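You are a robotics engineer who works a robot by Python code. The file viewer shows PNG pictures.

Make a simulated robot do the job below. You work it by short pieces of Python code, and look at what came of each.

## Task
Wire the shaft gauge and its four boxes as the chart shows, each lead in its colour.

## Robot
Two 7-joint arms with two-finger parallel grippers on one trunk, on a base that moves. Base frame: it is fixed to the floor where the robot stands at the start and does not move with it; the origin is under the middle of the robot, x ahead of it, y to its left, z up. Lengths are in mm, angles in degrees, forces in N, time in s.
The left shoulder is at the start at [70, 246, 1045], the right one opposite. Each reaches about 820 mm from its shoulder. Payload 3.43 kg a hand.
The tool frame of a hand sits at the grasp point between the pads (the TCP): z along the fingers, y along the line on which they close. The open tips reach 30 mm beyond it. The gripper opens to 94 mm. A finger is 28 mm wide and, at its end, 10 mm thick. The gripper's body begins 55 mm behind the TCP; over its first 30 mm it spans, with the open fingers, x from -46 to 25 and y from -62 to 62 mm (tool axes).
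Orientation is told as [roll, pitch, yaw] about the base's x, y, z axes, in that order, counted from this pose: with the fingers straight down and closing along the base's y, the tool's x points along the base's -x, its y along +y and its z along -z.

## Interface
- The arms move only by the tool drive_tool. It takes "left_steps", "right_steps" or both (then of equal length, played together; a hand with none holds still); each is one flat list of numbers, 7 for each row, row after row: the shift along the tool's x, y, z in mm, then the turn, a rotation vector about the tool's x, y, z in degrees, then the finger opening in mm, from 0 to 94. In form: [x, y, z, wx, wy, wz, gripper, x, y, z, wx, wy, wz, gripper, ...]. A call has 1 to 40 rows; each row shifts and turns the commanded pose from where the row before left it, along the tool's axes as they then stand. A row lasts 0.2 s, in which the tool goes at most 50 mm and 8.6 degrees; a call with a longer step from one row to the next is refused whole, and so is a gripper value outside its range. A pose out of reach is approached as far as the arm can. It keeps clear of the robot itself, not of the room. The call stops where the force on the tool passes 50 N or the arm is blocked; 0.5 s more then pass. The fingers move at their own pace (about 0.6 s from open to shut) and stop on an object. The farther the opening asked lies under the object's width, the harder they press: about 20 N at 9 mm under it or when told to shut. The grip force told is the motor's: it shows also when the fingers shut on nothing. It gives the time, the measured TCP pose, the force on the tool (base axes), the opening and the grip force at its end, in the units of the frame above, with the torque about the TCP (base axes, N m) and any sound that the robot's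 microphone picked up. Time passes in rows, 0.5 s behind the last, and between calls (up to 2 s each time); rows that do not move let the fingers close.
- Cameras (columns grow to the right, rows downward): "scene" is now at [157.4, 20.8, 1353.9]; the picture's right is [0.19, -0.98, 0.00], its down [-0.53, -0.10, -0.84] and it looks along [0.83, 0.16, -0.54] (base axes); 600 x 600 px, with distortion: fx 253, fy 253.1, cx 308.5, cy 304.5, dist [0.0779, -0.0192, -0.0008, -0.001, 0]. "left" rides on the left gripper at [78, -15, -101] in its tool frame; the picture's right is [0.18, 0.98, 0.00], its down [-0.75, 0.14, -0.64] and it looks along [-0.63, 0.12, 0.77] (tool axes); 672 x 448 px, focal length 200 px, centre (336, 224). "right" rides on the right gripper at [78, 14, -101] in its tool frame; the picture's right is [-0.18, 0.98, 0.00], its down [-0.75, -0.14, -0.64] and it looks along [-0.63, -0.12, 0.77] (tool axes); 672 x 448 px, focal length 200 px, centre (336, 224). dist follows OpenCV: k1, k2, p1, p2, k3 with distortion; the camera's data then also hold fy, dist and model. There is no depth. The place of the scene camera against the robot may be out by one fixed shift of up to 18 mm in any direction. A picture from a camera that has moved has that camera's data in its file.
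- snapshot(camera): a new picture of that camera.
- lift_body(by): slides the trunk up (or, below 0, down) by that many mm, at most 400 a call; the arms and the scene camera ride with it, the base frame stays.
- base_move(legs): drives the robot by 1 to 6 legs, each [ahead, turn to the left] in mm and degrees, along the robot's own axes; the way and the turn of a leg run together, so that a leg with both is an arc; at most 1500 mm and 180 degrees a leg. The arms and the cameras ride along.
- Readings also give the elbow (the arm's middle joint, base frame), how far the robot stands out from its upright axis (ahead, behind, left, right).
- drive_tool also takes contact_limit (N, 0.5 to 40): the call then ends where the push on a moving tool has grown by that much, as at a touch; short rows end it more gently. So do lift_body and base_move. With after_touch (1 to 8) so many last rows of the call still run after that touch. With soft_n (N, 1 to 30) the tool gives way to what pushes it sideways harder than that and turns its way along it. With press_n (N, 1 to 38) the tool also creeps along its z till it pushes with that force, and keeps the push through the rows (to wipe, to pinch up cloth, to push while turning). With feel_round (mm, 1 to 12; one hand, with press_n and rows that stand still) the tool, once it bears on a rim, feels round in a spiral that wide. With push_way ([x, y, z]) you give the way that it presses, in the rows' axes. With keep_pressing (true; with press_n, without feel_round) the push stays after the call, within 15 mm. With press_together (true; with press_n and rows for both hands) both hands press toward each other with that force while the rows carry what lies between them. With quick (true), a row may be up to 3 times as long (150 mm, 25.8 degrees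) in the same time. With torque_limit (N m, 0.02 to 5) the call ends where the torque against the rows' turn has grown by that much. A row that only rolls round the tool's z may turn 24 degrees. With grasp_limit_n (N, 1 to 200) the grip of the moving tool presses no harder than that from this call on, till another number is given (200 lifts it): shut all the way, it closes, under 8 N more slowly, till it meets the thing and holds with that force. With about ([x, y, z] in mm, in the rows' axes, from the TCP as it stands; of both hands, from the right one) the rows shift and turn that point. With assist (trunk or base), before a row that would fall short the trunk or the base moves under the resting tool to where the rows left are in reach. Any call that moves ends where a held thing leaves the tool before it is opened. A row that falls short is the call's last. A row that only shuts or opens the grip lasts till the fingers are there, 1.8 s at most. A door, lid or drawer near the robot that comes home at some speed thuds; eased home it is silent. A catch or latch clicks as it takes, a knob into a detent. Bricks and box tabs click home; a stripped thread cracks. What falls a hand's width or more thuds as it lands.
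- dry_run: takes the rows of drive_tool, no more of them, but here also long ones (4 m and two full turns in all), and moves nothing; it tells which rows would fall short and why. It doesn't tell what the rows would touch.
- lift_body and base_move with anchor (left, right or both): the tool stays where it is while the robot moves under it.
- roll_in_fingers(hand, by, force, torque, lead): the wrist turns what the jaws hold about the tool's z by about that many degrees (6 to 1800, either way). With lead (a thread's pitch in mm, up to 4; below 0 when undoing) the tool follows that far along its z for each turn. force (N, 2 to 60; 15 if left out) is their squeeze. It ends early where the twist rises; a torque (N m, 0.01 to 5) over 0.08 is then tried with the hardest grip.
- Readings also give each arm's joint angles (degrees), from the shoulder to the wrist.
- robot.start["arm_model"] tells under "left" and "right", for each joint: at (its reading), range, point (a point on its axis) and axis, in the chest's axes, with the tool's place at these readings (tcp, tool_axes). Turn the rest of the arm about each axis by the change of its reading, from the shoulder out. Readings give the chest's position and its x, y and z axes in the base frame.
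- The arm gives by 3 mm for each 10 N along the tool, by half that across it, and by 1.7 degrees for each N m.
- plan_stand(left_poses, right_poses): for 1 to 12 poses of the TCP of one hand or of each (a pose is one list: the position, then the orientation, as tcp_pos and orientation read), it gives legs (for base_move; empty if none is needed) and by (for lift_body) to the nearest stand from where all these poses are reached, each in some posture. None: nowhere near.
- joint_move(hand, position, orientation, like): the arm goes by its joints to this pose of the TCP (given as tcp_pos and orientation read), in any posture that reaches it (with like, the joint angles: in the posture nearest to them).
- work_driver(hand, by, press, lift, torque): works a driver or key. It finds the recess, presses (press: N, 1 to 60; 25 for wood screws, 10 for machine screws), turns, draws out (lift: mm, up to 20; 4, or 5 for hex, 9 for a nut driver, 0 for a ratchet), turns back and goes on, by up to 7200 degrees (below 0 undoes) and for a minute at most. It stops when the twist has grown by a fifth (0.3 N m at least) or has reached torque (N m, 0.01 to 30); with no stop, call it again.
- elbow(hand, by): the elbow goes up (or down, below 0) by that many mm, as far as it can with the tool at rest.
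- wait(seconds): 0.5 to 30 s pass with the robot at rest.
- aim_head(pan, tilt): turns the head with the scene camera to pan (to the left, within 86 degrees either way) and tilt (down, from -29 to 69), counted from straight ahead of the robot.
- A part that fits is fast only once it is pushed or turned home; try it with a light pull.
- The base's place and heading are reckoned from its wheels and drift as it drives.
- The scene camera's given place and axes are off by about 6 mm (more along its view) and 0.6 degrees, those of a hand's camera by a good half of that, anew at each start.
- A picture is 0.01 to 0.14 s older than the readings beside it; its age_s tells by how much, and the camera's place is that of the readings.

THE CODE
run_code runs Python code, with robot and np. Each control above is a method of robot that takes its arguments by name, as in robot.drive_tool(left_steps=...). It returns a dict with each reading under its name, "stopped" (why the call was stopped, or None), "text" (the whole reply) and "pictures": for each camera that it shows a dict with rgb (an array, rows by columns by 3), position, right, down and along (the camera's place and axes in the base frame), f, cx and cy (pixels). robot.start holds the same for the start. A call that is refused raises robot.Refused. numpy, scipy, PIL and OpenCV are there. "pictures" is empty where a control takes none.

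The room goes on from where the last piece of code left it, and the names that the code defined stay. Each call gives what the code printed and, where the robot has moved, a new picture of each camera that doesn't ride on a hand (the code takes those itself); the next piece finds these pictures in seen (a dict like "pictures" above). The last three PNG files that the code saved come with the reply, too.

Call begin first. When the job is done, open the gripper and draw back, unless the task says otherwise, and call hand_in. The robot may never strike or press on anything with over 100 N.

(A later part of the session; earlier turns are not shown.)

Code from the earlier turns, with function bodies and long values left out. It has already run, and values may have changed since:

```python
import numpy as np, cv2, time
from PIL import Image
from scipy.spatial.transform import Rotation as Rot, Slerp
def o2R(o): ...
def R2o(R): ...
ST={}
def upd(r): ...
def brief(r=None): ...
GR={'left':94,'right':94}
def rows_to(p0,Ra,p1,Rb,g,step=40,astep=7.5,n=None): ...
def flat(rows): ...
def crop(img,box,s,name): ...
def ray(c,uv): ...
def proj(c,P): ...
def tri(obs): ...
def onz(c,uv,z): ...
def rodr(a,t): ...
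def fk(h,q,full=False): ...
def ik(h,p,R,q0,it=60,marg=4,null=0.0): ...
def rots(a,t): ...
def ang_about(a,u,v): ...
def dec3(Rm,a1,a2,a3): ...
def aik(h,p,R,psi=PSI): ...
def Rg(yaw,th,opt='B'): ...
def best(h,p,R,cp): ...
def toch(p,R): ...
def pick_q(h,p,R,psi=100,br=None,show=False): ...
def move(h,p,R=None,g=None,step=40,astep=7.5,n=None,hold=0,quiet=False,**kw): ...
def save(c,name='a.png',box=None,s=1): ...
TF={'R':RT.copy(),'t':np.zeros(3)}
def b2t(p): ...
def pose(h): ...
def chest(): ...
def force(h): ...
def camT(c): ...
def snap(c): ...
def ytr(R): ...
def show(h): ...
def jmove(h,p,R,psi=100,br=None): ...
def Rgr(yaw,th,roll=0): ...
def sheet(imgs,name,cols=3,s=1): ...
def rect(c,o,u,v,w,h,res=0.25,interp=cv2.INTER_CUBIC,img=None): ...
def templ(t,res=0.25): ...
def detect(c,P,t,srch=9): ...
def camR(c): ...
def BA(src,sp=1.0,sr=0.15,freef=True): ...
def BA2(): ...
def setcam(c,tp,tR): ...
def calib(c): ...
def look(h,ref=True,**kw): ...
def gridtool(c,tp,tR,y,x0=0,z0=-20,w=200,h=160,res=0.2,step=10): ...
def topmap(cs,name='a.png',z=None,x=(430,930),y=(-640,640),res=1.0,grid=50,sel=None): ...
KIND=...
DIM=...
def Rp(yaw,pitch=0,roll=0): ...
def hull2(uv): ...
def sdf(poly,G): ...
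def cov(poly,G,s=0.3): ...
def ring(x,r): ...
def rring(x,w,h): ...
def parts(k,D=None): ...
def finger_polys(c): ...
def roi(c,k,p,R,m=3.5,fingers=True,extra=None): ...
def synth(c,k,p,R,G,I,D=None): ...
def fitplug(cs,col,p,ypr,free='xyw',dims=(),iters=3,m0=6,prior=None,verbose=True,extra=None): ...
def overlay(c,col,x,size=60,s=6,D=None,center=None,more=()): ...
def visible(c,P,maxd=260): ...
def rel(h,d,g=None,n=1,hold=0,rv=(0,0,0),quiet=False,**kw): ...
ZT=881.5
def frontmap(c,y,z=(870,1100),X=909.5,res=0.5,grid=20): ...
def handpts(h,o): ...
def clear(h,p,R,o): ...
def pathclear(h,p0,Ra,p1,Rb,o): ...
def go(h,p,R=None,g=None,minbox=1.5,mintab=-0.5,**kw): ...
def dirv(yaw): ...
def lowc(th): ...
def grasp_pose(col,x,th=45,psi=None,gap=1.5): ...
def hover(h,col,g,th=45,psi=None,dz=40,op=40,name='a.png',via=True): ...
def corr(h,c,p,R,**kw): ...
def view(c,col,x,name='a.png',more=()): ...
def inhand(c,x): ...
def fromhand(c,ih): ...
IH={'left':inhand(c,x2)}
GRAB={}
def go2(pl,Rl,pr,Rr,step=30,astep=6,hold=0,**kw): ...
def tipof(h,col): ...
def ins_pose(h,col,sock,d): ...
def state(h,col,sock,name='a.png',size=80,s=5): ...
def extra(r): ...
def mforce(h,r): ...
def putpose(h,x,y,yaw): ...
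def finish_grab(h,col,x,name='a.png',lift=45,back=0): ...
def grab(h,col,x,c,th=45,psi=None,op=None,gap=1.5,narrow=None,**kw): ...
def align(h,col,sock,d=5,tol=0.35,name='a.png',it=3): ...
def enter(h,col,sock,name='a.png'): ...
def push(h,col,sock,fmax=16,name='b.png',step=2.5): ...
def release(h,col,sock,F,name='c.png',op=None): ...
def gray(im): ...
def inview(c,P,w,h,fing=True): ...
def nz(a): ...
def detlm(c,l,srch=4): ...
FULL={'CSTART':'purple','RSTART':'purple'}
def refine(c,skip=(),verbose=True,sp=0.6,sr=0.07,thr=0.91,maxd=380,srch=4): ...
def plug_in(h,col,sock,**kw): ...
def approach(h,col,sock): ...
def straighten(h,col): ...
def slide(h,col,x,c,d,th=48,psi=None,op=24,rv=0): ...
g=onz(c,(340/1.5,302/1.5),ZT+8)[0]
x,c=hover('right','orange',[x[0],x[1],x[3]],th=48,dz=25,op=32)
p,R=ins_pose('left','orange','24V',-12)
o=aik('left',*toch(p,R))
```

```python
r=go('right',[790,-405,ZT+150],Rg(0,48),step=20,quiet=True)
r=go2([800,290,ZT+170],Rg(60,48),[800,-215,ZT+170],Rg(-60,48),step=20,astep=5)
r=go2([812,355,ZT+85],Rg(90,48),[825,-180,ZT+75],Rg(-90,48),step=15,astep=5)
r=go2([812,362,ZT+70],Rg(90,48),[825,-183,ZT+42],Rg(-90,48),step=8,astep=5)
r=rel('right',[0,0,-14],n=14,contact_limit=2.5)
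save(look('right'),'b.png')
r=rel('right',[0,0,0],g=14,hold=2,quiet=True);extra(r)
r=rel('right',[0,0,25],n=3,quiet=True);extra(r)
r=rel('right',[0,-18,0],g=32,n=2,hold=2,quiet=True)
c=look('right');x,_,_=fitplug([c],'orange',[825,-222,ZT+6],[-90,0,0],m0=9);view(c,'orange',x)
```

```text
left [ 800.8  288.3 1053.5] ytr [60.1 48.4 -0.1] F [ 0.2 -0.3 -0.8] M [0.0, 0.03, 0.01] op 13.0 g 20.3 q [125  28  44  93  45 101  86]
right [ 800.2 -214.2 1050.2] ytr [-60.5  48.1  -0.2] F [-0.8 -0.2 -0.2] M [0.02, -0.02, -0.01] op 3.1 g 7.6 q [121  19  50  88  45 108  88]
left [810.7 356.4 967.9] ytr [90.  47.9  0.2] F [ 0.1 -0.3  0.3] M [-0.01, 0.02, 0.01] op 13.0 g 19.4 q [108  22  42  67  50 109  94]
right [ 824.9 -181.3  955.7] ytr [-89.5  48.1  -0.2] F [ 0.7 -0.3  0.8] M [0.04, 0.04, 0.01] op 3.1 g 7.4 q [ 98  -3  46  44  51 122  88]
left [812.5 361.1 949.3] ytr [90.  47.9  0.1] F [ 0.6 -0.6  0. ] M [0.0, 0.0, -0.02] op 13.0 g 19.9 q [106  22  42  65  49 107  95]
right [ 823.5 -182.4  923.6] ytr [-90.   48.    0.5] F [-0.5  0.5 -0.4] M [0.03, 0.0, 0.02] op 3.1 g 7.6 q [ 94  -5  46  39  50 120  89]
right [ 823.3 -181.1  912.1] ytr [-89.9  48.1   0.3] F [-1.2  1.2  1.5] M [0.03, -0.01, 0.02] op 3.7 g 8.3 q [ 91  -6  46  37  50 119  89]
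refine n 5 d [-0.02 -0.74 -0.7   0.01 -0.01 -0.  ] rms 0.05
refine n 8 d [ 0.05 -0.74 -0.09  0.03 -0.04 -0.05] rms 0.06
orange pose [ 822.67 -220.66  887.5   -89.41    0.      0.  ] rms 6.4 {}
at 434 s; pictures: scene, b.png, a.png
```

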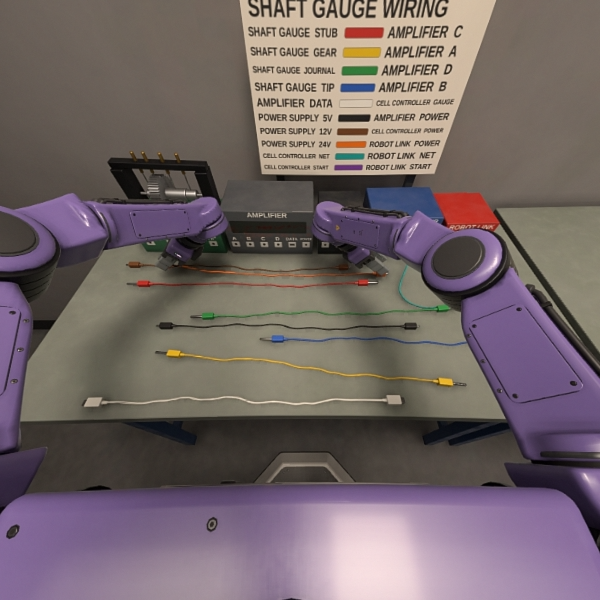

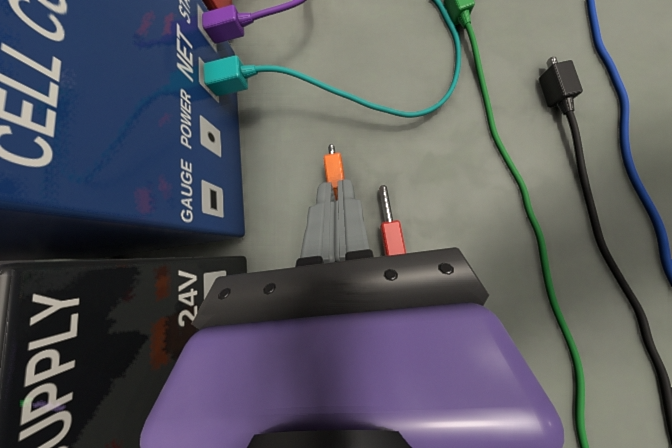

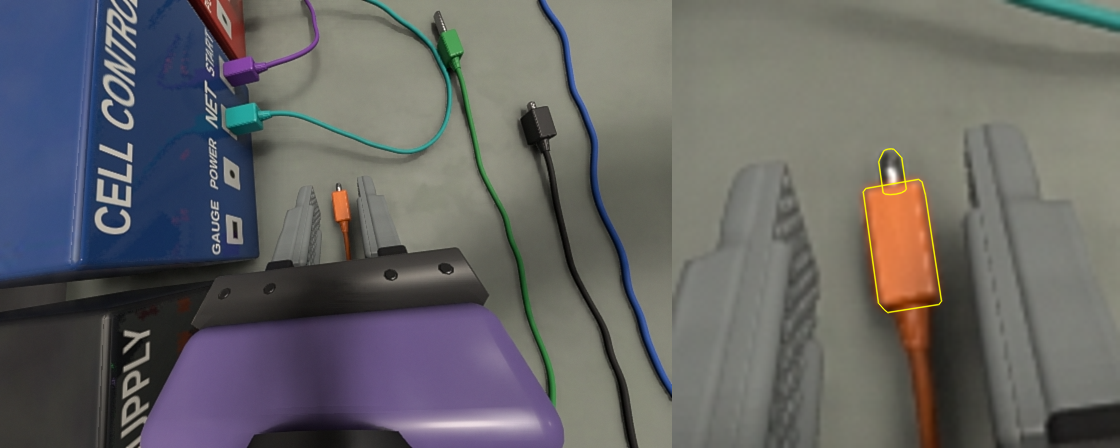

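```python
_grab=grab
def grab(h,col,x,c,**kw):
    if not _grab(h,col,x,c,**kw): return False
    W=DIM[KIND[col]]['W'];o=ST[h+'_opening']
    if not(W-1.6<o<W+1.2): print('BAD GRIP',o);return False
    return True
ok=grab('right','orange',x,c,th=48,op=23,gap=2.5)
def reachat(h,p,R,dx=0,dh=0,dz=0):
    cp,cR=chest();Rz=Rot.from_euler('z',dh,degrees=True).as_matrix();cp=cp+cR[:,0]*dx+[0,0,dz];cR=Rz@cR
    o=aik(h,cR.T@(p-cp),cR.T@R)
    if o is None: return -99
    m=np.where((o['br']>=2)&(o['el'][:,2]+cp[2]>1020),o['mg'],-99);return int(m.max())
for dx,dh in((0,0),(50,0),(80,0),(120,0),(0,-8),(0,-12),(50,-6)):
    print(dx,dh,[reachat('left',*ins_pose('left','orange',s,-12),dx,dh) for s in('24V','12V','STUB')],[reachat('right',*ins_pose('right','orange',s,-12),dx,dh) for s in('RPOW','C','B','A')])
```

```text
err [-0.6   0.04 -0.39]
!! stopped: stopped in row 17 (right hand): the force on the tool changed by as much as was asked; the commanded pose now lies on the row's line, as far along as the tool got
touch at -0.9 above expected
right [ 823.5 -201.8  911.7] ytr [-89.7  48.1   0. ] F [ 0.1 -0.7  0.4] M [-0.03, 0.05, -0.03] op 13.1 g 19.7 q [ 93  -1  46  43  49 117  92]
orange pose [ 822.62 -220.49  887.5   -86.15    0.      0.  ] rms 8.7 {}
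tip in hand [10.8   0.1  47.63] tilt 48.10217285763392
tcp [ 823.94 -201.28  911.27] [-89.58  48.1   -0.12] n 5
right [ 823.4 -191.9  958.8] ytr [-89.7  48.1   0. ] F [ 0.5 -0.6 -0.2] M [0.0, 0.01, 0.01] op 13.1 g 19.8 q [100  -1  46  47  50 121  89]
0 0 [-6, 11, 67] [61, 7, -99, -99]
50 0 [8, 18, 53] [48, 15, 4, -13]
80 0 [11, 21, 46] [41, 18, 8, -3]
120 0 [14, 23, 37] [32, 20, 12, 1]
0 -8 [16, 27, 59] [70, -99, -99, -99]
0 -12 [24, 34, 56] [63, -99, -99, -99]
50 -6 [19, 28, 48] [54, 4, -9, -99]
at 443 s; pictures: scene, a.png
```

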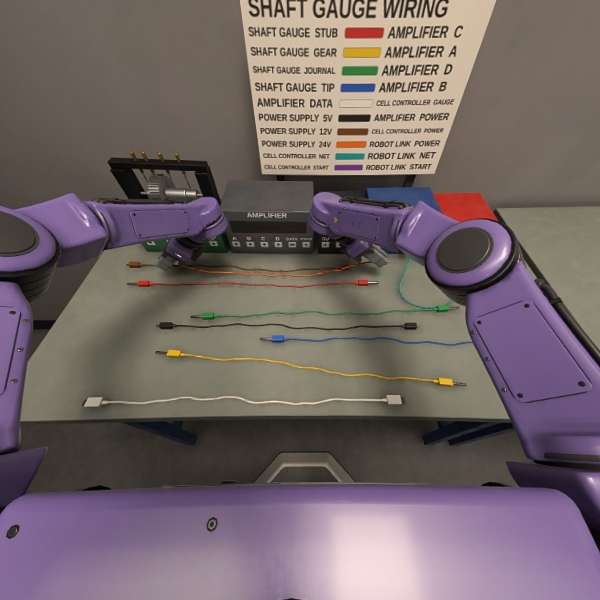

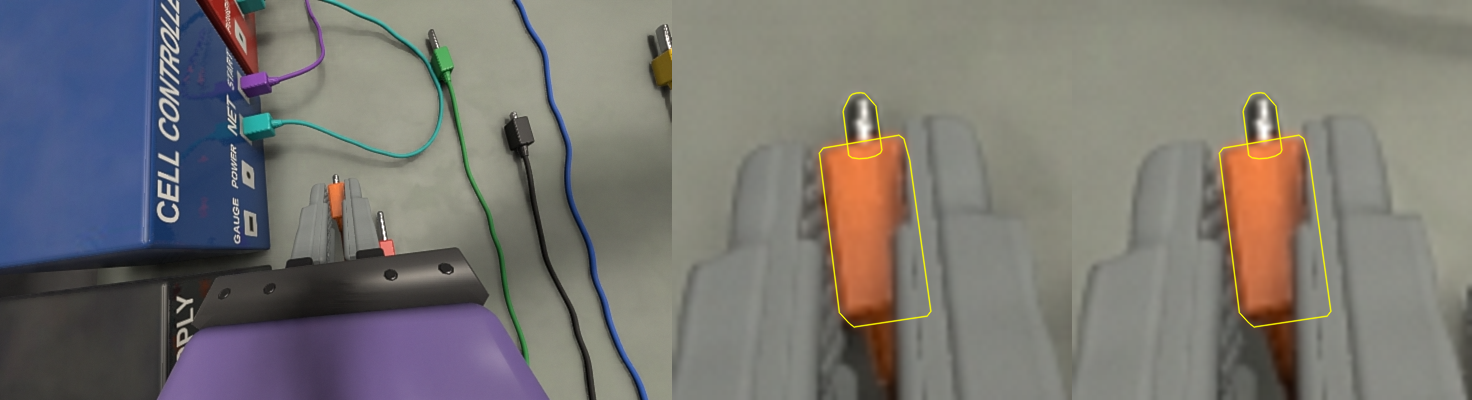

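```python
r=go2([800,300,ZT+170],Rg(60,48),[800,-225,ZT+170],Rg(-60,48),step=20,astep=5)
r=go2([790,20,ZT+170],Rg(0,48),[790,-405,ZT+150],Rg(0,48),step=20,astep=5)
approach('right','orange','RPOW')
def recheck(h,col):
    c=look(h,verbose=False);x=fromhand(c,IH[h]);x2,_,_=fitplug([c],col,x[:3],x[3:],free='xy',m0=3,iters=2,verbose=False);d=x2-x;print('in-hand check',d[:2]);return d
d=recheck('right','orange')
if np.abs(d).max()<1.5: ok=plug_in('right','orange','RPOW')
```

```text
left [ 800.3  302.5 1052.5] ytr [59.9 47.9  0.3] F [ 0.5  0.6 -0.6] M [0.02, 0.03, -0.04] op 13.0 g 20.2 q [126  30  44  94  44 100  86]
right [ 800.1 -227.1 1051.1] ytr [-59.8  47.6   0.1] F [ 0.1 -0.2 -0.2] M [0.0, -0.02, -0.01] op 13.1 g 19.9 q [121  22  50  89  44 107  87]
left [ 790.7   16.2 1048.1] ytr [ 0.1 47.8 -0.4] F [-0.2 -0.1  0.6] M [0.01, 0.04, -0.03] op 13.1 g 19.6 q [118  16  62  99  42  73  74]
right [ 790.8 -404.8 1028.1] ytr [-0.1 48.2  0. ] F [ 0.7  0.3 -1. ] M [-0.02, -0.02, -0.01] op 13.2 g 20.1 q [134  78  39 108  53  46  31]
right [ 849.1 -409.9  944.1] ytr [-0.1 48.2  0. ] F [-0.4 -0.5 -0.6] M [0.02, -0.01, 0.01] op 13.2 g 19.9 q [114  62  42  90  53  27  47]
tip-socket [-14.67   1.92  -0.64] ypr [-0.01  0.06  0.01] n 14 F [-0.4 -0.5 -0.6]
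in-hand check [-0.26 -0.51]
tip-socket [-14.67   1.92  -0.64] ypr [-0.01  0.06  0.01] n 14 F [-0.4 -0.5 -0.6]
tip-socket [-8.42 -0.    1.23] ypr [-0.02  0.05 -0.04] n 15 F [ 0.2 -0.4 -0.7]
tip-socket [-3.17 -0.93 -0.05] ypr [-0.04  0.04 -0.02] n 15 F [ 0.7 -0.2 -1.1]
tip-socket [1.33 0.22 0.05] ypr [-0.01 -0.   -0.04] n 12 F [-1.8  0.  -0.1]
NOT ENTERED
at 456 s; pictures: scene, b.png, a.png
```

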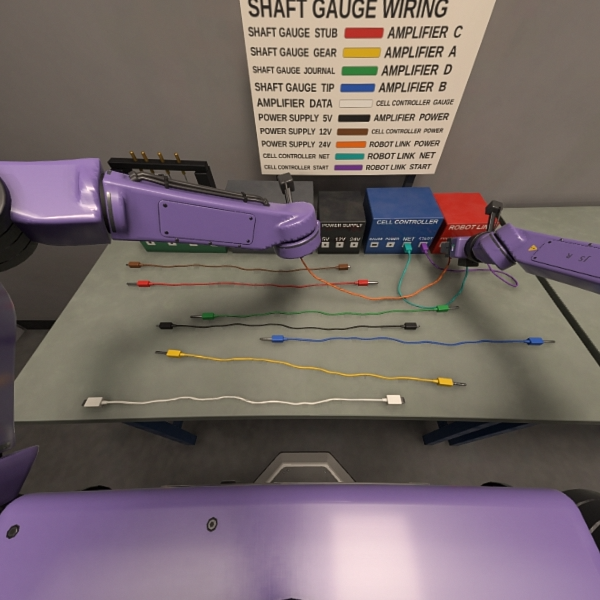

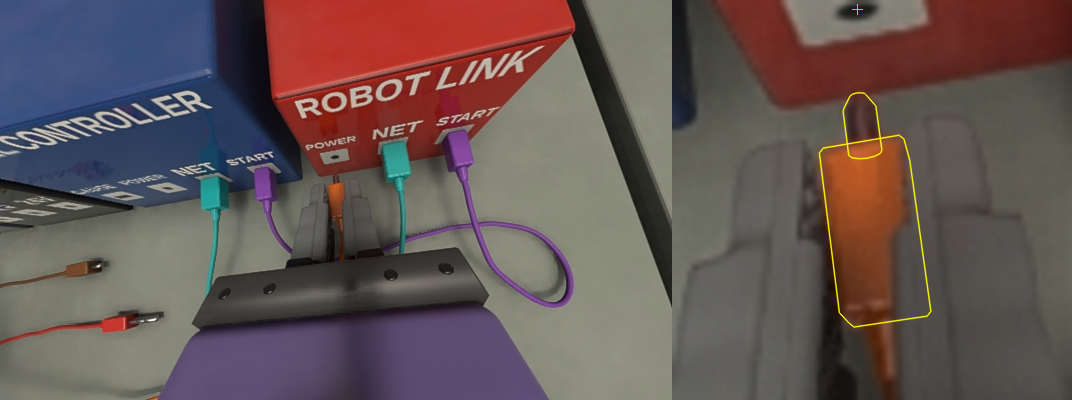

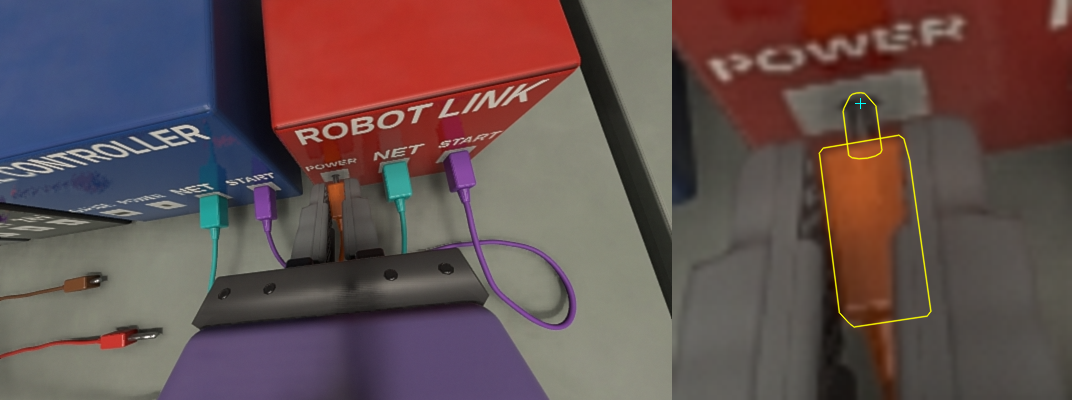

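```python
def plug_in(h,col,sock,skip_enter=False,**kw):
    e=state(h,col,sock,None)[1] if skip_enter else enter(h,col,sock)
    for i in range(3):
        if e[0]>2.2 or force(h)[0]<-7: break
        rel(h,[1.5,0,0],n=3,hold=2,contact_limit=6,quiet=True);c,e,x=state(h,col,sock)
    if e[0]<2.2: print('NOT ENTERED');return False
    heard,e,F=push(h,col,sock,**kw)
    if heard and DIM[KIND[col]]['pl']-e[0]<1.5:
        FULL[sock]=col;release(h,col,sock,F);return True
    print('NOT HOME');return False
ok=plug_in('right','orange','RPOW',skip_enter=True)
```

```text
tip-socket [1.33 0.22 0.05] ypr [-0.   -0.01 -0.04] n 13 F [-1.8  0.  -0.1]
tip-socket [2.82 0.2  0.06] ypr [-0.04 -0.11  0.02] n 12 F [-3.9  0.5 -0.2]
  depth 4.3 F [-6.74  0.97 -0.27]  
  depth 4.7 F [-9.88  0.45  0.51]  
!! heard snap
  depth 9.0 F [-7.84  0.33 -0.22] snap 
  depth 9.3 F [-9.96  0.96  0.23]  
  depth 9.3 F [-14.5    0.64   0.28]  
  depth 9.4 F [-20.36   1.    -0.34]  
tip-socket [9.76 0.01 0.04] ypr [-0.15 -0.94  0.08] n 10 F [-21.9   1.7   0.1]
heard ['snap'] short of flush by 0.0
unloaded [-1.67 -1.08  0.09]
light pull [ 0.77 -0.84  0.21]
tip-socket [9.65 0.1  0.14] ypr [ 0.2   0.01 -0.02] n 11 F [ 0.7 -0.5  0.2]
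seat gap 1.0 0.02433754093152629 0.5871753462050888
at 469 s; pictures: scene, a.png, b.png, c.png
```

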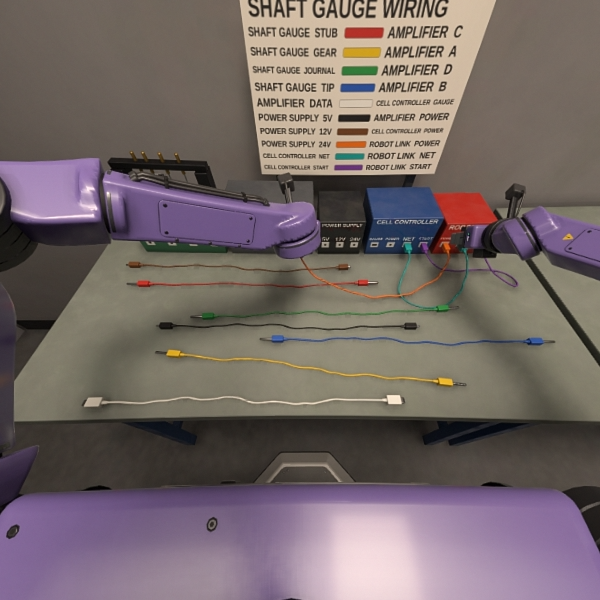

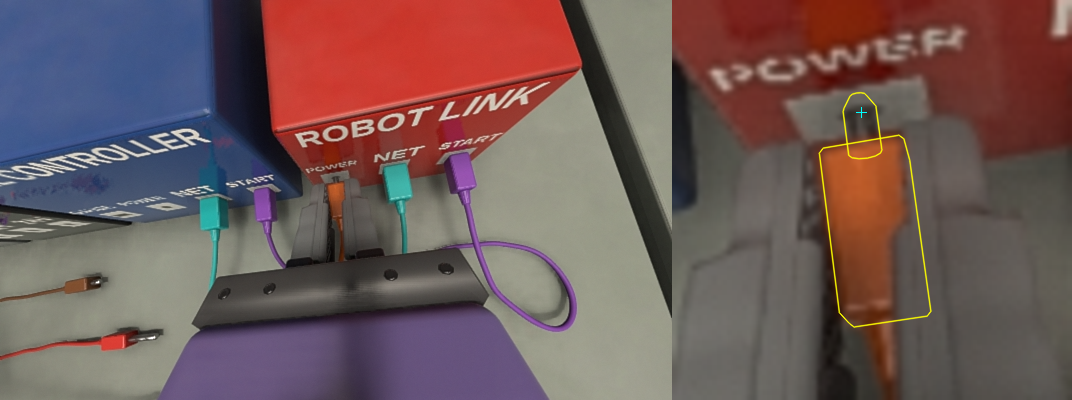

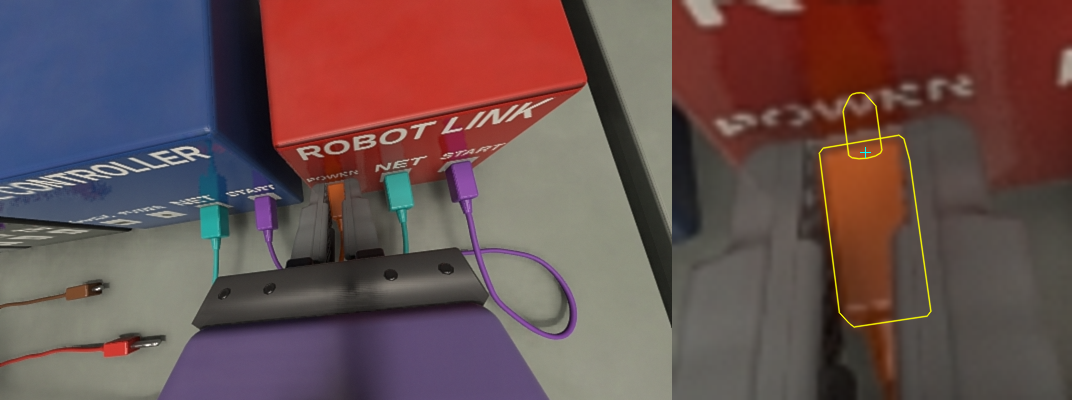

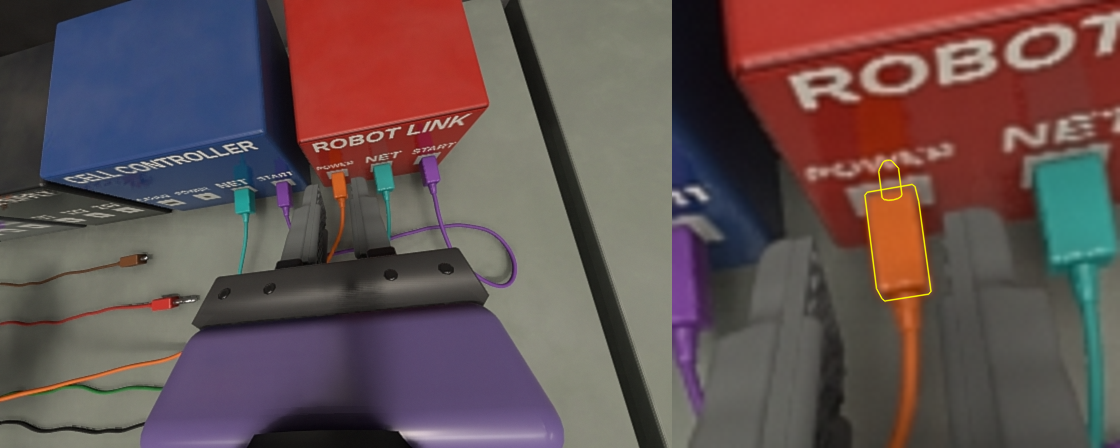

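```python
def reloc():
    ds=[]
    for h in('left','right'):
        c0=calib(snap(h));c=refine(dict(c0),sp=8,sr=0.6,srch=10,verbose=False,maxd=420)
        if c['nob']>=5:
            c=refine(c,sp=2,sr=0.2,verbose=False,maxd=420);ds.append((c0['tp'],c['tp'],np.degrees(Rot.from_matrix(c['tR']@c0['tR'].T).as_rotvec())));print(h,c['nob'],c['tp']-c0['tp'],ds[-1][2])
    if not ds: print('RELOC FAILED');return
    a=np.radians(np.mean([d[2][2] for d in ds]));Rz=Rot.from_euler('z',a).as_matrix();t=np.mean([d[1]-Rz@d[0] for d in ds],0);t[2]=0
    # new = Rz@old + t
    TF['R']=TF['R']@Rz.T;TF['t']=TF['t']-TF['R']@t
    cp,cR=chest();print('chest',cp,'heading',np.degrees(np.arctan2(cR[1,0],cR[0,0])))
def base(legs):
    r=upd(robot.base_move(legs=legs));extra(r)
    if r['stopped']: print('!! stopped',r['stopped'])
    reloc();show('left');show('right')
r=go('right',[780,-360,ZT+170],Rg(5,50),g=32,quiet=True)
base([[0,-8]])
```

```text
left 33 [-0.32  0.29 -1.  ] [ 0.   -0.06  0.04]
right 16 [-0.32 -0.53  0.25] [-0.03 -0.08  0.12]
chest [ 193.5   -0.  1168.7] heading -7.681947621497228
left [ 786.6  -67.3 1049.5] ytr [-7.8 47.8 -0.3] F [-0.6  0.4 -0.1] M [-0.02, 0.0, 0.0] op 13.0 g 20.1 q [118  16  62  99  42  73  74]
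right [ 726.8 -435.3 1053.4] ytr [-3.  49.6  0.1] F [-0.7  0.8  0.1] M [0.0, 0.02, 0.01] op 32.0 g 0.1 q [139  76  38 114  53  47  32]
at 472 s; pictures: scene
```

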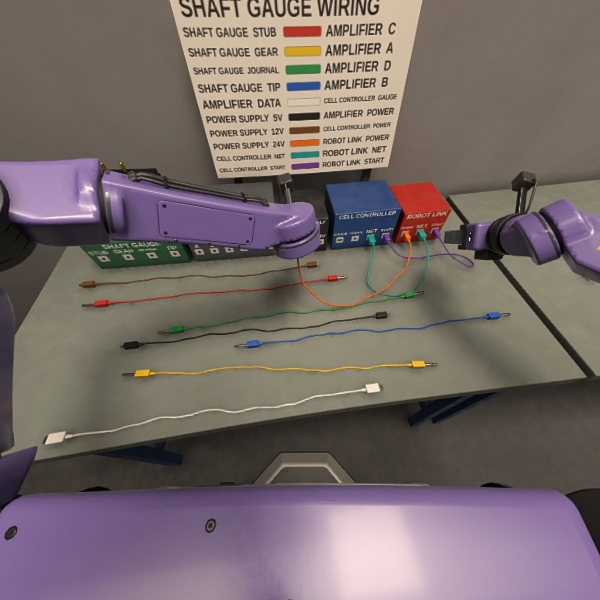

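```python
def doplug(h,col,sock):
    approach(h,col,sock);d=recheck(h,col)
    if np.abs(d).max()<1.5: return plug_in(h,col,sock)
    print('PLUG MOVED IN HAND');return False
r=go('left',[800,-140,ZT+150],Rg(0,48),step=20,quiet=True)
ok=doplug('left','orange','24V')
```

```text
left [ 853.7 -149.3  944.5] ytr [-0.2 47.8  0.3] F [-0.7  0.4  0.5] M [0.02, 0.02, 0.04] op 13.0 g 20.0 q [97 -8 60 58 42 69 74]
tip-socket [-12.2   -2.53  -0.43] ypr [-0.16 -0.14 -0.3 ] n 19 F [-0.7  0.4  0.5]
in-hand check [-0.21  0.34]
tip-socket [-12.2   -2.53  -0.44] ypr [-0.15 -0.14 -0.3 ] n 18 F [-0.7  0.4  0.5]
tip-socket [-8.55  0.06 -1.01] ypr [-0.18 -0.13 -0.29] n 18 F [-0.3 -0.1 -0.7]
tip-socket [-3.47  0.24 -0.34] ypr [-0.13 -0.15 -0.3 ] n 18 F [-0.4 -0.7 -0.8]
tip-socket [1.52 0.04 0.45] ypr [-0.11 -0.24 -0.3 ] n 17 F [-2.8  0.5 -0.2]
tip-socket [2.43 0.06 0.44] ypr [-0.22 -0.29 -0.31] n 16 F [-3.7  0.5 -1. ]
  depth 4.0 F [-6.14  0.66 -0.17]  
  depth 4.5 F [-8.15  0.93 -0.48]  
!! heard snap
  depth 6.9 F [-8.81  2.24 -2.79] snap 
  depth 8.2 F [-8.82  2.62 -0.86]  
  depth 8.2 F [-14.65   4.37  -2.12]  
  depth 8.1 F [-19.51   4.65  -4.04]  
tip-socket [ 9.48 -0.    0.36] ypr [-0.01 -1.02 -0.22] n 12 F [-18.9   4.1  -4.4]
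heard ['snap'] short of flush by 0.3
unloaded [-3.35  0.06 -1.92]
light pull [ 0.99 -2.22 -2.41]
tip-socket [9.51 0.01 0.46] ypr [-0.36 -0.21 -0.33] n 15 F [ 1.7 -2.4 -1.3]
seat gap 0.5 0.047660295714848644 -0.2897278219120548
at 495 s; pictures: scene, a.png, b.png, c.png
```

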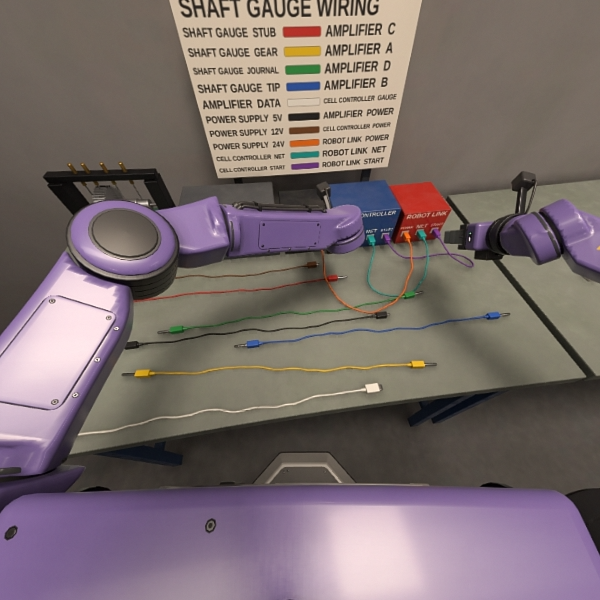

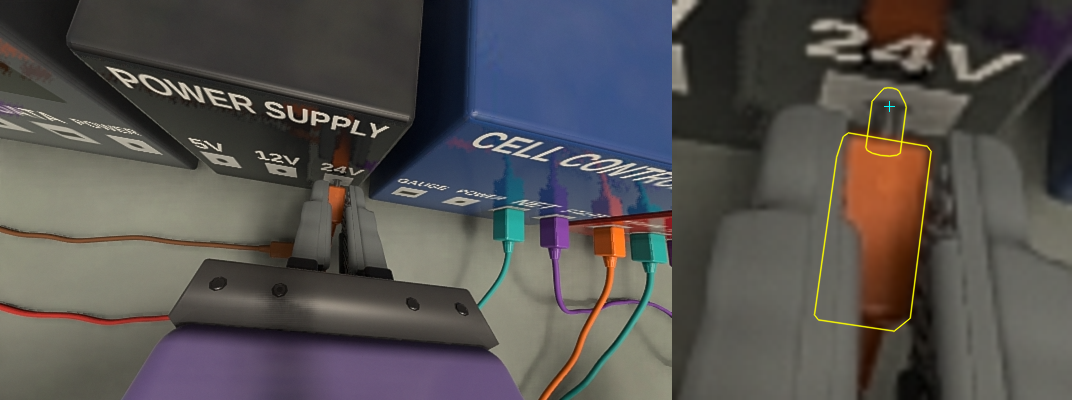

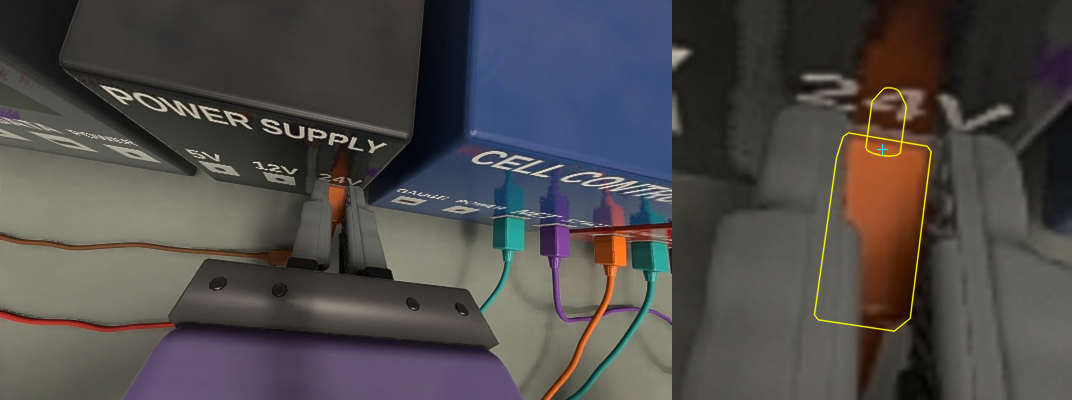

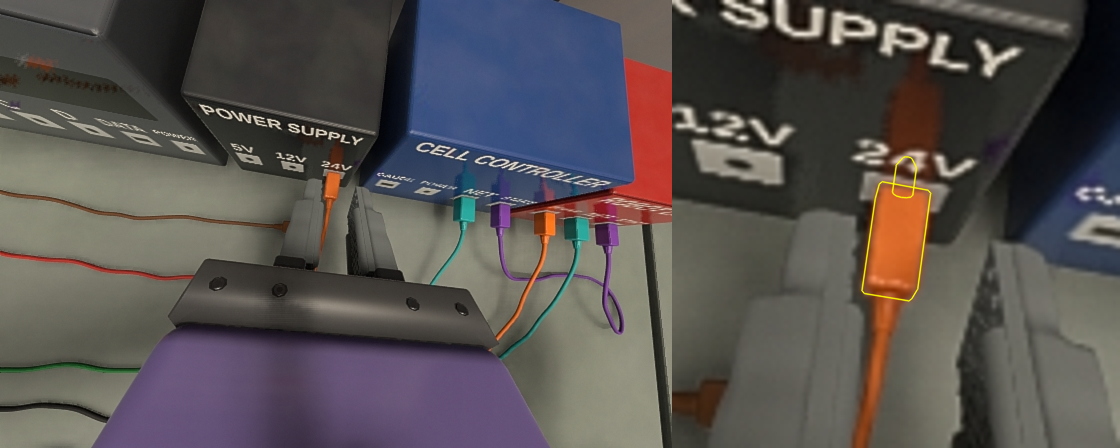

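```python
r=go('left',[780,50,ZT+140],Rg(10,48),g=32,quiet=True)
r=go('left',[790,380,ZT+140],Rg(60,48),g=32,quiet=True)
x,c=hover('left','brown',[849,490.3,90],th=48,psi=85,dz=25,op=32)
```

```text
left [845.9 472.4 933. ] ytr [85.2 48.3  0. ] F [-0.5  0.2 -0.3] M [-0.02, 0.01, -0.01] op 32.2 g 0.0 q [107  43  38  65  45  94  91]
refine: no landmarks
brown pose [846.75 488.84 887.5   90.54   0.     0.  ] rms 3.0 {}
at 502 s; pictures: scene, a.png
```

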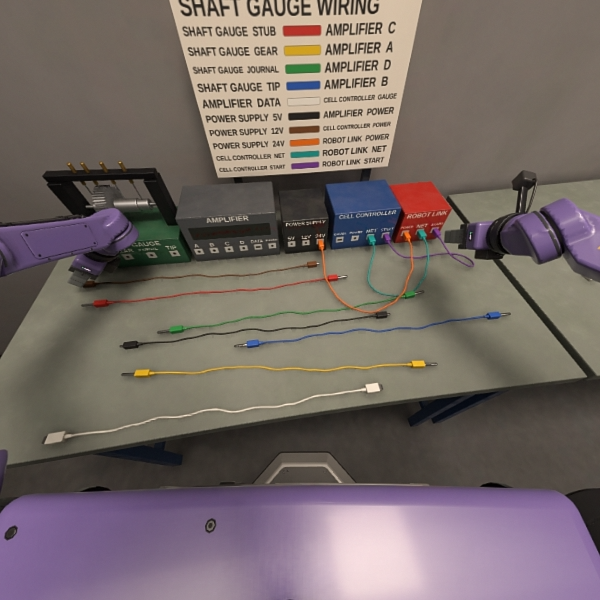

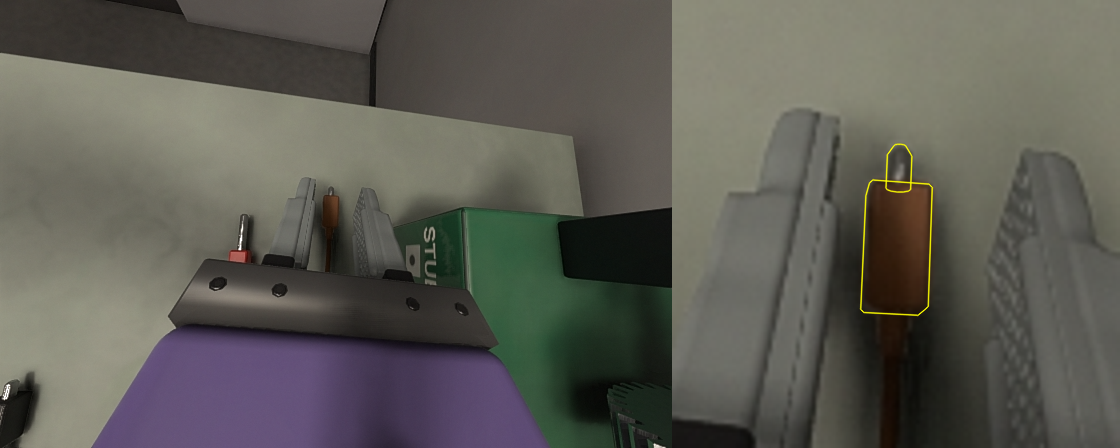

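```python
def finish_grab(h,col,x,name='a.png',lift=45,back=0):
    r=rel(h,[0,0,0],g=0,hold=1,grasp_limit_n=6,quiet=True)
    r=rel(h,[0,0,0],g=0,hold=3,grasp_limit_n=200)
    k=KIND[col];o=ST[h+'_opening']
    c=look(h,verbose=False);yw,th,_=ytr(c['tR'])
    if not(DIM[k]['W']-1.6<o<DIM[k]['W']+1.2): print('BAD GRIP',o);save(c,name,s=2);return False
    zexp=ZT+lowc(th)+0.45;w=0.3 if c['nob']>=5 else 0.7;print('z %.2f expected %.2f n %d'%(c['tp'][2],zexp,c['nob']))
    setcam(c,c['tp']+[0,0,w*(zexp-c['tp'][2])],c['tR'])
    x2,_,_=fitplug([c],col,[x[0],x[1],ZT+DIM[k]['H']/2],[yw,0,0],m0=4)
    IH[h]=inhand(c,x2);straighten(h,col);GRAB[h]=c
    pin,Rin=IH[h];print('finger gap %.1f'%(pin@Rin[:,0]+DIM[k]['L']/2-(np.array([14,0,30])@Rin[:,0]-1.1)))
    im1=overlay(c,col,fromhand(c,IH[h]),80,5)
    r=rel(h,np.array([back,0,lift])-dirv(yw)*8,n=4,hold=2)
    c2=look(h,verbose=False);x3=fromhand(c2,IH[h])
    Image.fromarray(np.hstack([c2['rgb'][:400],im1,overlay(c2,col,x3,80,5)])).save(name);return True
def grab(h,col,x,c,th=48,psi=None,op=None,gap=2.8,narrow=None,**kw):
    p,R=grasp_pose(col,x,th,psi,gap);cb,_=clear(h,p,R,op or GR[h]);assert cb>2,cb
    r=corr(h,c,p+[0,0,15],R,n=2,hold=1,quiet=True)
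    c=look(h,verbose=False);x2,_,_=fitplug([c],col,x[:3],x[3:],m0=5,verbose=False);print('refit',(x2-x)[[0,1,3]])
    if np.abs(x2-x)[:2].max()>3.5: view(c,col,x2);print('PLUG MOVED');return False
    x=x.copy();x[:2]=x2[:2];p,_=grasp_pose(col,x,th,psi,gap);e=p+[0,0,15]-c['tp'];print('err',e)
    r=rel(h,[e[0],e[1],0],g=op,hold=1,quiet=True)
    if narrow:
        r=rel(h,[0,0,e[2]-9],n=6,contact_limit=3,quiet=True)
        r=rel(h,[0,0,0],g=narrow,hold=2,quiet=True,grasp_limit_n=6)
        r=rel(h,[0,0,-11],n=13,contact_limit=2.5,quiet=True)
    else: r=rel(h,[0,0,e[2]-20],n=20,contact_limit=2.5,quiet=True)
    z=pose(h)[0][2];print('touch at %.1f above expected'%(z-p[2]))
    if z-p[2]>2.6 or not r['stopped']:
        save(look(h),'a.png',s=2);print('NOT GRABBED');return False
    r=rel(h,[0,0,1.2],quiet=True)
    return finish_grab(h,col,x,**kw)
if grab('left','brown',x,c,psi=86,op=25,name='b.png',back=-10):
    r=go('left',[830,490,ZT+75],Rg(86,48),step=10,quiet=True)
    c=look('right');x,_,_=fitplug([c],'brown',[849,-90,ZT+6],[-90,0,0],m0=12);view(c,'brown',x)
```

```text
refit [ 1.61  0.8  -0.71]
err [ 0.71  0.14 -2.17]
!! stopped: stopped in row 20 (left hand): the force on the tool changed by as much as was asked; the commanded pose now lies on the row's line, as far along as the tool got
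touch at -1.6 above expected
left [846.4 469.  912.4] ytr [85.7 48.  -0.1] F [ 0.6  0.7 -0.3] M [0.02, -0.04, -0.04] op 13.2 g 19.9 q [103  42  39  63  46  92  93]
z 913.08 expected 911.34 n 1
brown pose [846.08 489.77 887.5   79.94   0.     0.  ] rms 5.2 {}
tip in hand [11.49  0.02 49.09] tilt 47.93388129263124
finger gap 3.8
left [836.2 460.5 957.3] ytr [85.8 48.  -0.1] F [ 0.1  0.3 -0.4] M [0.0, -0.02, 0.01] op 13.2 g 20.1 q [112  44  36  71  44  98  90]
refine n 13 d [ 0.01  0.25 -0.11 -0.02  0.01 -0.04] rms 0.02
brown pose [846.33 -89.5  887.5  -89.87   0.     0.  ] rms 8.7 {}
at 513 s; pictures: scene, b.png, a.png
```

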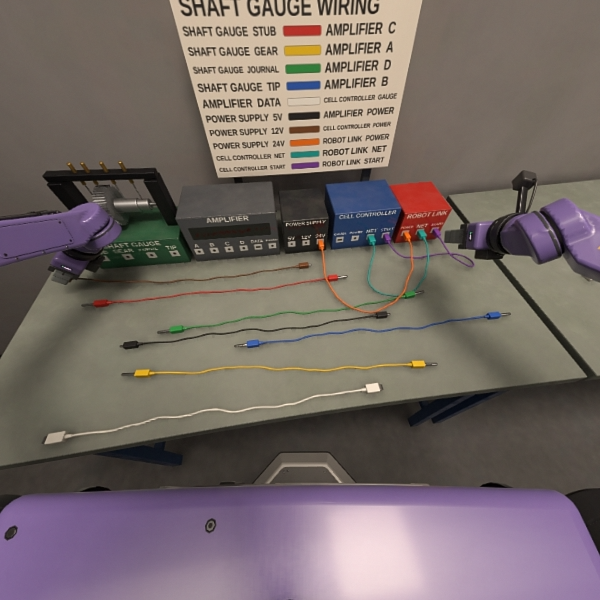

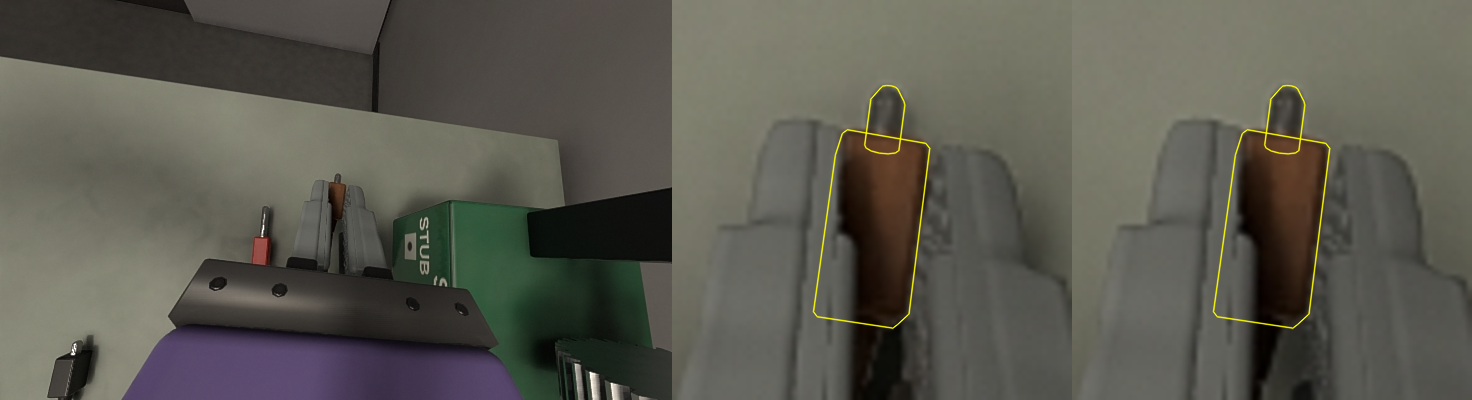

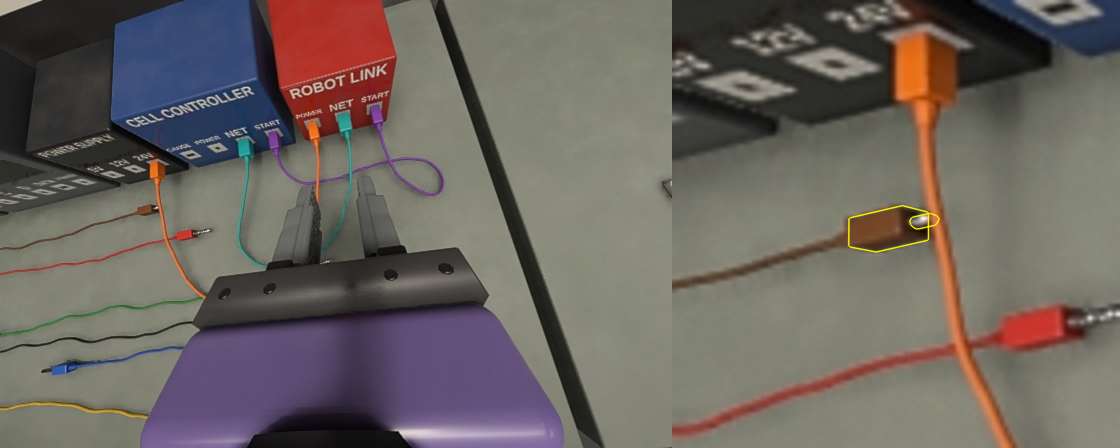

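```python
x0=np.array([846.3,-89.5,ZT+6,-90,0,0]);pg,Rg_=grasp_pose('brown',x0,48,-82,2.8)
print([(dx,dh,reachat('right',pg,Rg_,dx,dh),reachat('right',pg+[0,0,75],Rg_,dx,dh)) for dx,dh in((0,0),(0,16),(60,8),(85,8),(85,12),(110,8))])
r=go('right',[770,-435,ZT+190],Rg(0,48),quiet=True)
r=upd(robot.base_move(legs=[[0,7.7],[85,0]],anchor='both'));extra(r);print(r['stopped']);reloc();show('left');show('right')
```

```text
[(0, 0, -99, -99), (0, 16, 15, 20), (60, 8, 11, 13), (85, 8, 15, 15), (85, 12, 21, 21), (110, 8, 16, 16)]
None
right 15 [ 0.25 -0.32  0.15] [ 0.   -0.06 -0.03]
chest [ 277.31   -0.58 1168.2 ] heading 0.00626813842863718
left [827.  489.5 956.9] ytr [85.9 47.9  0.2] F [0.2 0.4 0.9] M [0.0, 0.0, -0.02] op 13.2 g 19.8 q [119  47  33  89  39  99  96]
right [ 768.  -438.2 1070.8] ytr [-0.1 48.2 -0.1] F [0.7 0.1 0. ] M [0.0, -0.02, 0.0] op 32.0 g 0.1 q [146 110  47 126  44  75   2]
at 518 s; pictures: scene
```

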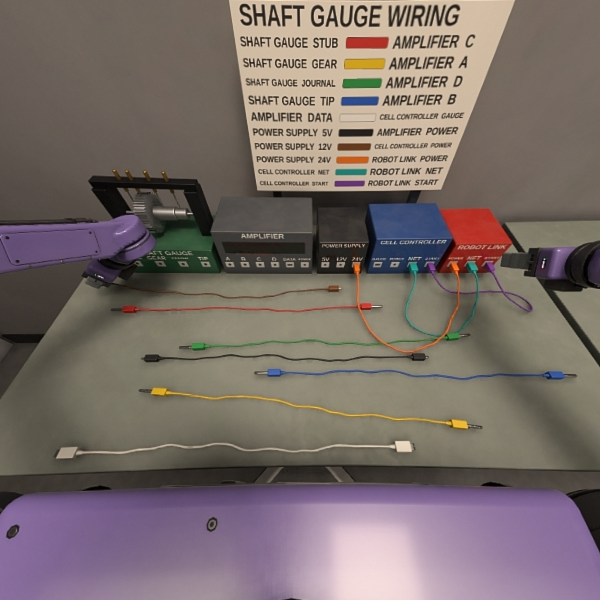

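```python
r=go('right',[800,-250,ZT+140],Rg(-35,48),quiet=True)
x,c=hover('right','brown',[846.3,-89.5,-90],th=48,psi=-84,dz=25,op=32)
```

```text
right [843.8 -71.6 934.1] ytr [-83.8  47.8   0.1] F [-0.   0.5 -0.4] M [0.02, -0.04, 0.0] op 32.0 g 0.0 q [ 98 -11  51  53  47 128  96]
refine n 10 d [ 0.27 -0.2   0.18 -0.04 -0.06 -0.09] rms 0.07
brown pose [848.07 -83.81 887.5  -88.35   0.     0.  ] rms 5.6 {}
at 523 s; pictures: scene, a.png
```

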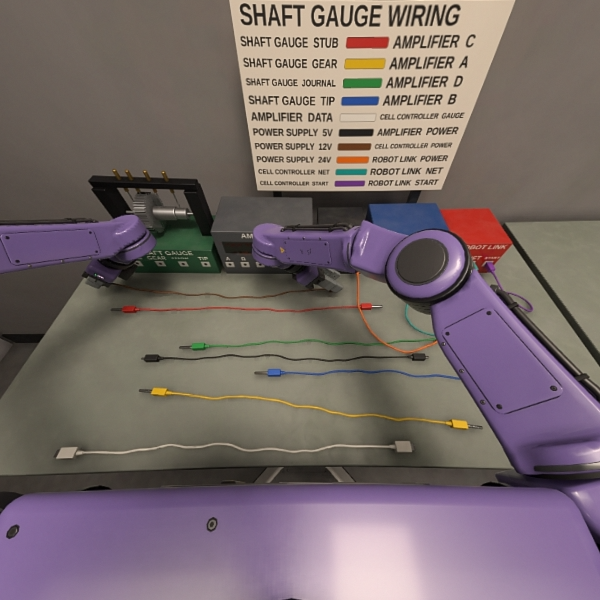

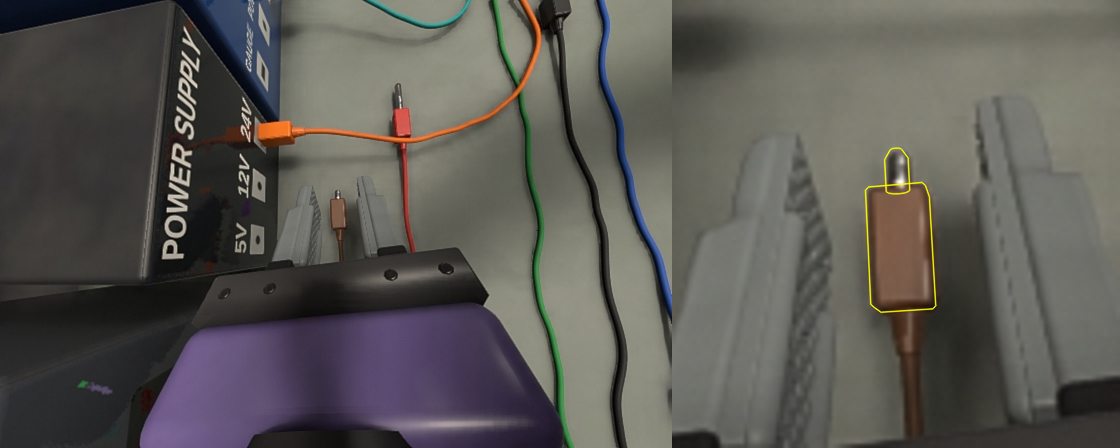

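```python
if grab('right','brown',x,c,psi=-84,op=25,name='a.png',back=-10):
    r=go2([800,430,ZT+170],Rg(60,48),[810,-80,ZT+170],Rg(-60,48),step=20,astep=5)
    r=go2([800,170,ZT+180],Rg(0,48),[800,-250,ZT+160],Rg(0,48),step=20,astep=5)
    approach('right','brown','CPOW');d=recheck('right','brown')
```

```text
refit [-0.04 -0.19 -0.4 ]
err [ 0.27 -0.12 -0.5 ]
!! stopped: stopped in row 17 (right hand): the force on the tool changed by as much as was asked; the commanded pose now lies on the row's line, as far along as the tool got
touch at -1.3 above expected
right [847.8 -65.6 911. ] ytr [-84.   48.4  -0.2] F [-0.2 -0.4  0.6] M [0.02, 0.01, 0.03] op 12.9 g 19.3 q [ 94 -14  50  47  46 127  96]
z 911.87 expected 911.24 n 8
brown pose [848.01 -85.16 887.5  -80.32   0.     0.  ] rms 5.2 {}
tip in hand [11.18  0.06 49.01] tilt 48.40822537961093
finger gap 3.6
right [836.  -57.4 957.8] ytr [-84.   48.4  -0.2] F [ 0.2 -0.2  0.1] M [0.02, -0.02, 0.0] op 12.9 g 20.0 q [101 -13  51  54  48 131  94]
left [ 800.4  429.1 1050.1] ytr [60.  48.1  0.2] F [-0.1  0.6  0.5] M [-0.01, -0.01, 0.02] op 13.2 g 19.2 q [145  58  27 115  32  98  82]
right [ 811.3  -80.6 1052.2] ytr [-60.1  47.8  -0.1] F [ 0.3 -0.3  0.5] M [0.0, -0.03, 0.03] op 12.9 g 19.5 q [120   4  59  89  45 123  92]
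left [ 800.3  171.8 1064.4] ytr [-0.  47.5 -0. ] F [ 0.4 -0.5  0.3] M [-0.03, 0.0, 0.0] op 13.2 g 19.8 q [136  49  47 130  39  69  72]
right [ 798.9 -250.  1040.2] ytr [-0.1 48.3  0.1] F [-1.1  0.3  0.1] M [0.01, 0.0, 0.01] op 12.9 g 19.8 q [131  68  46 132  31  67  58]
right [ 850.3 -256.3  943.8] ytr [ 0.4 48.2 -0.5] F [-0.1  0.2  0.8] M [0.0, -0.01, 0.02] op 12.9 g 19.6 q [114  59  46 118  20  54  74]
tip-socket [-13.46  -0.97  -1.41] ypr [ 0.31 -0.23  0.42] n 17 F [-0.1  0.2  0.8]
in-hand check [-0.45 -0.11]
at 541 s; pictures: scene, a.png, b.png
```

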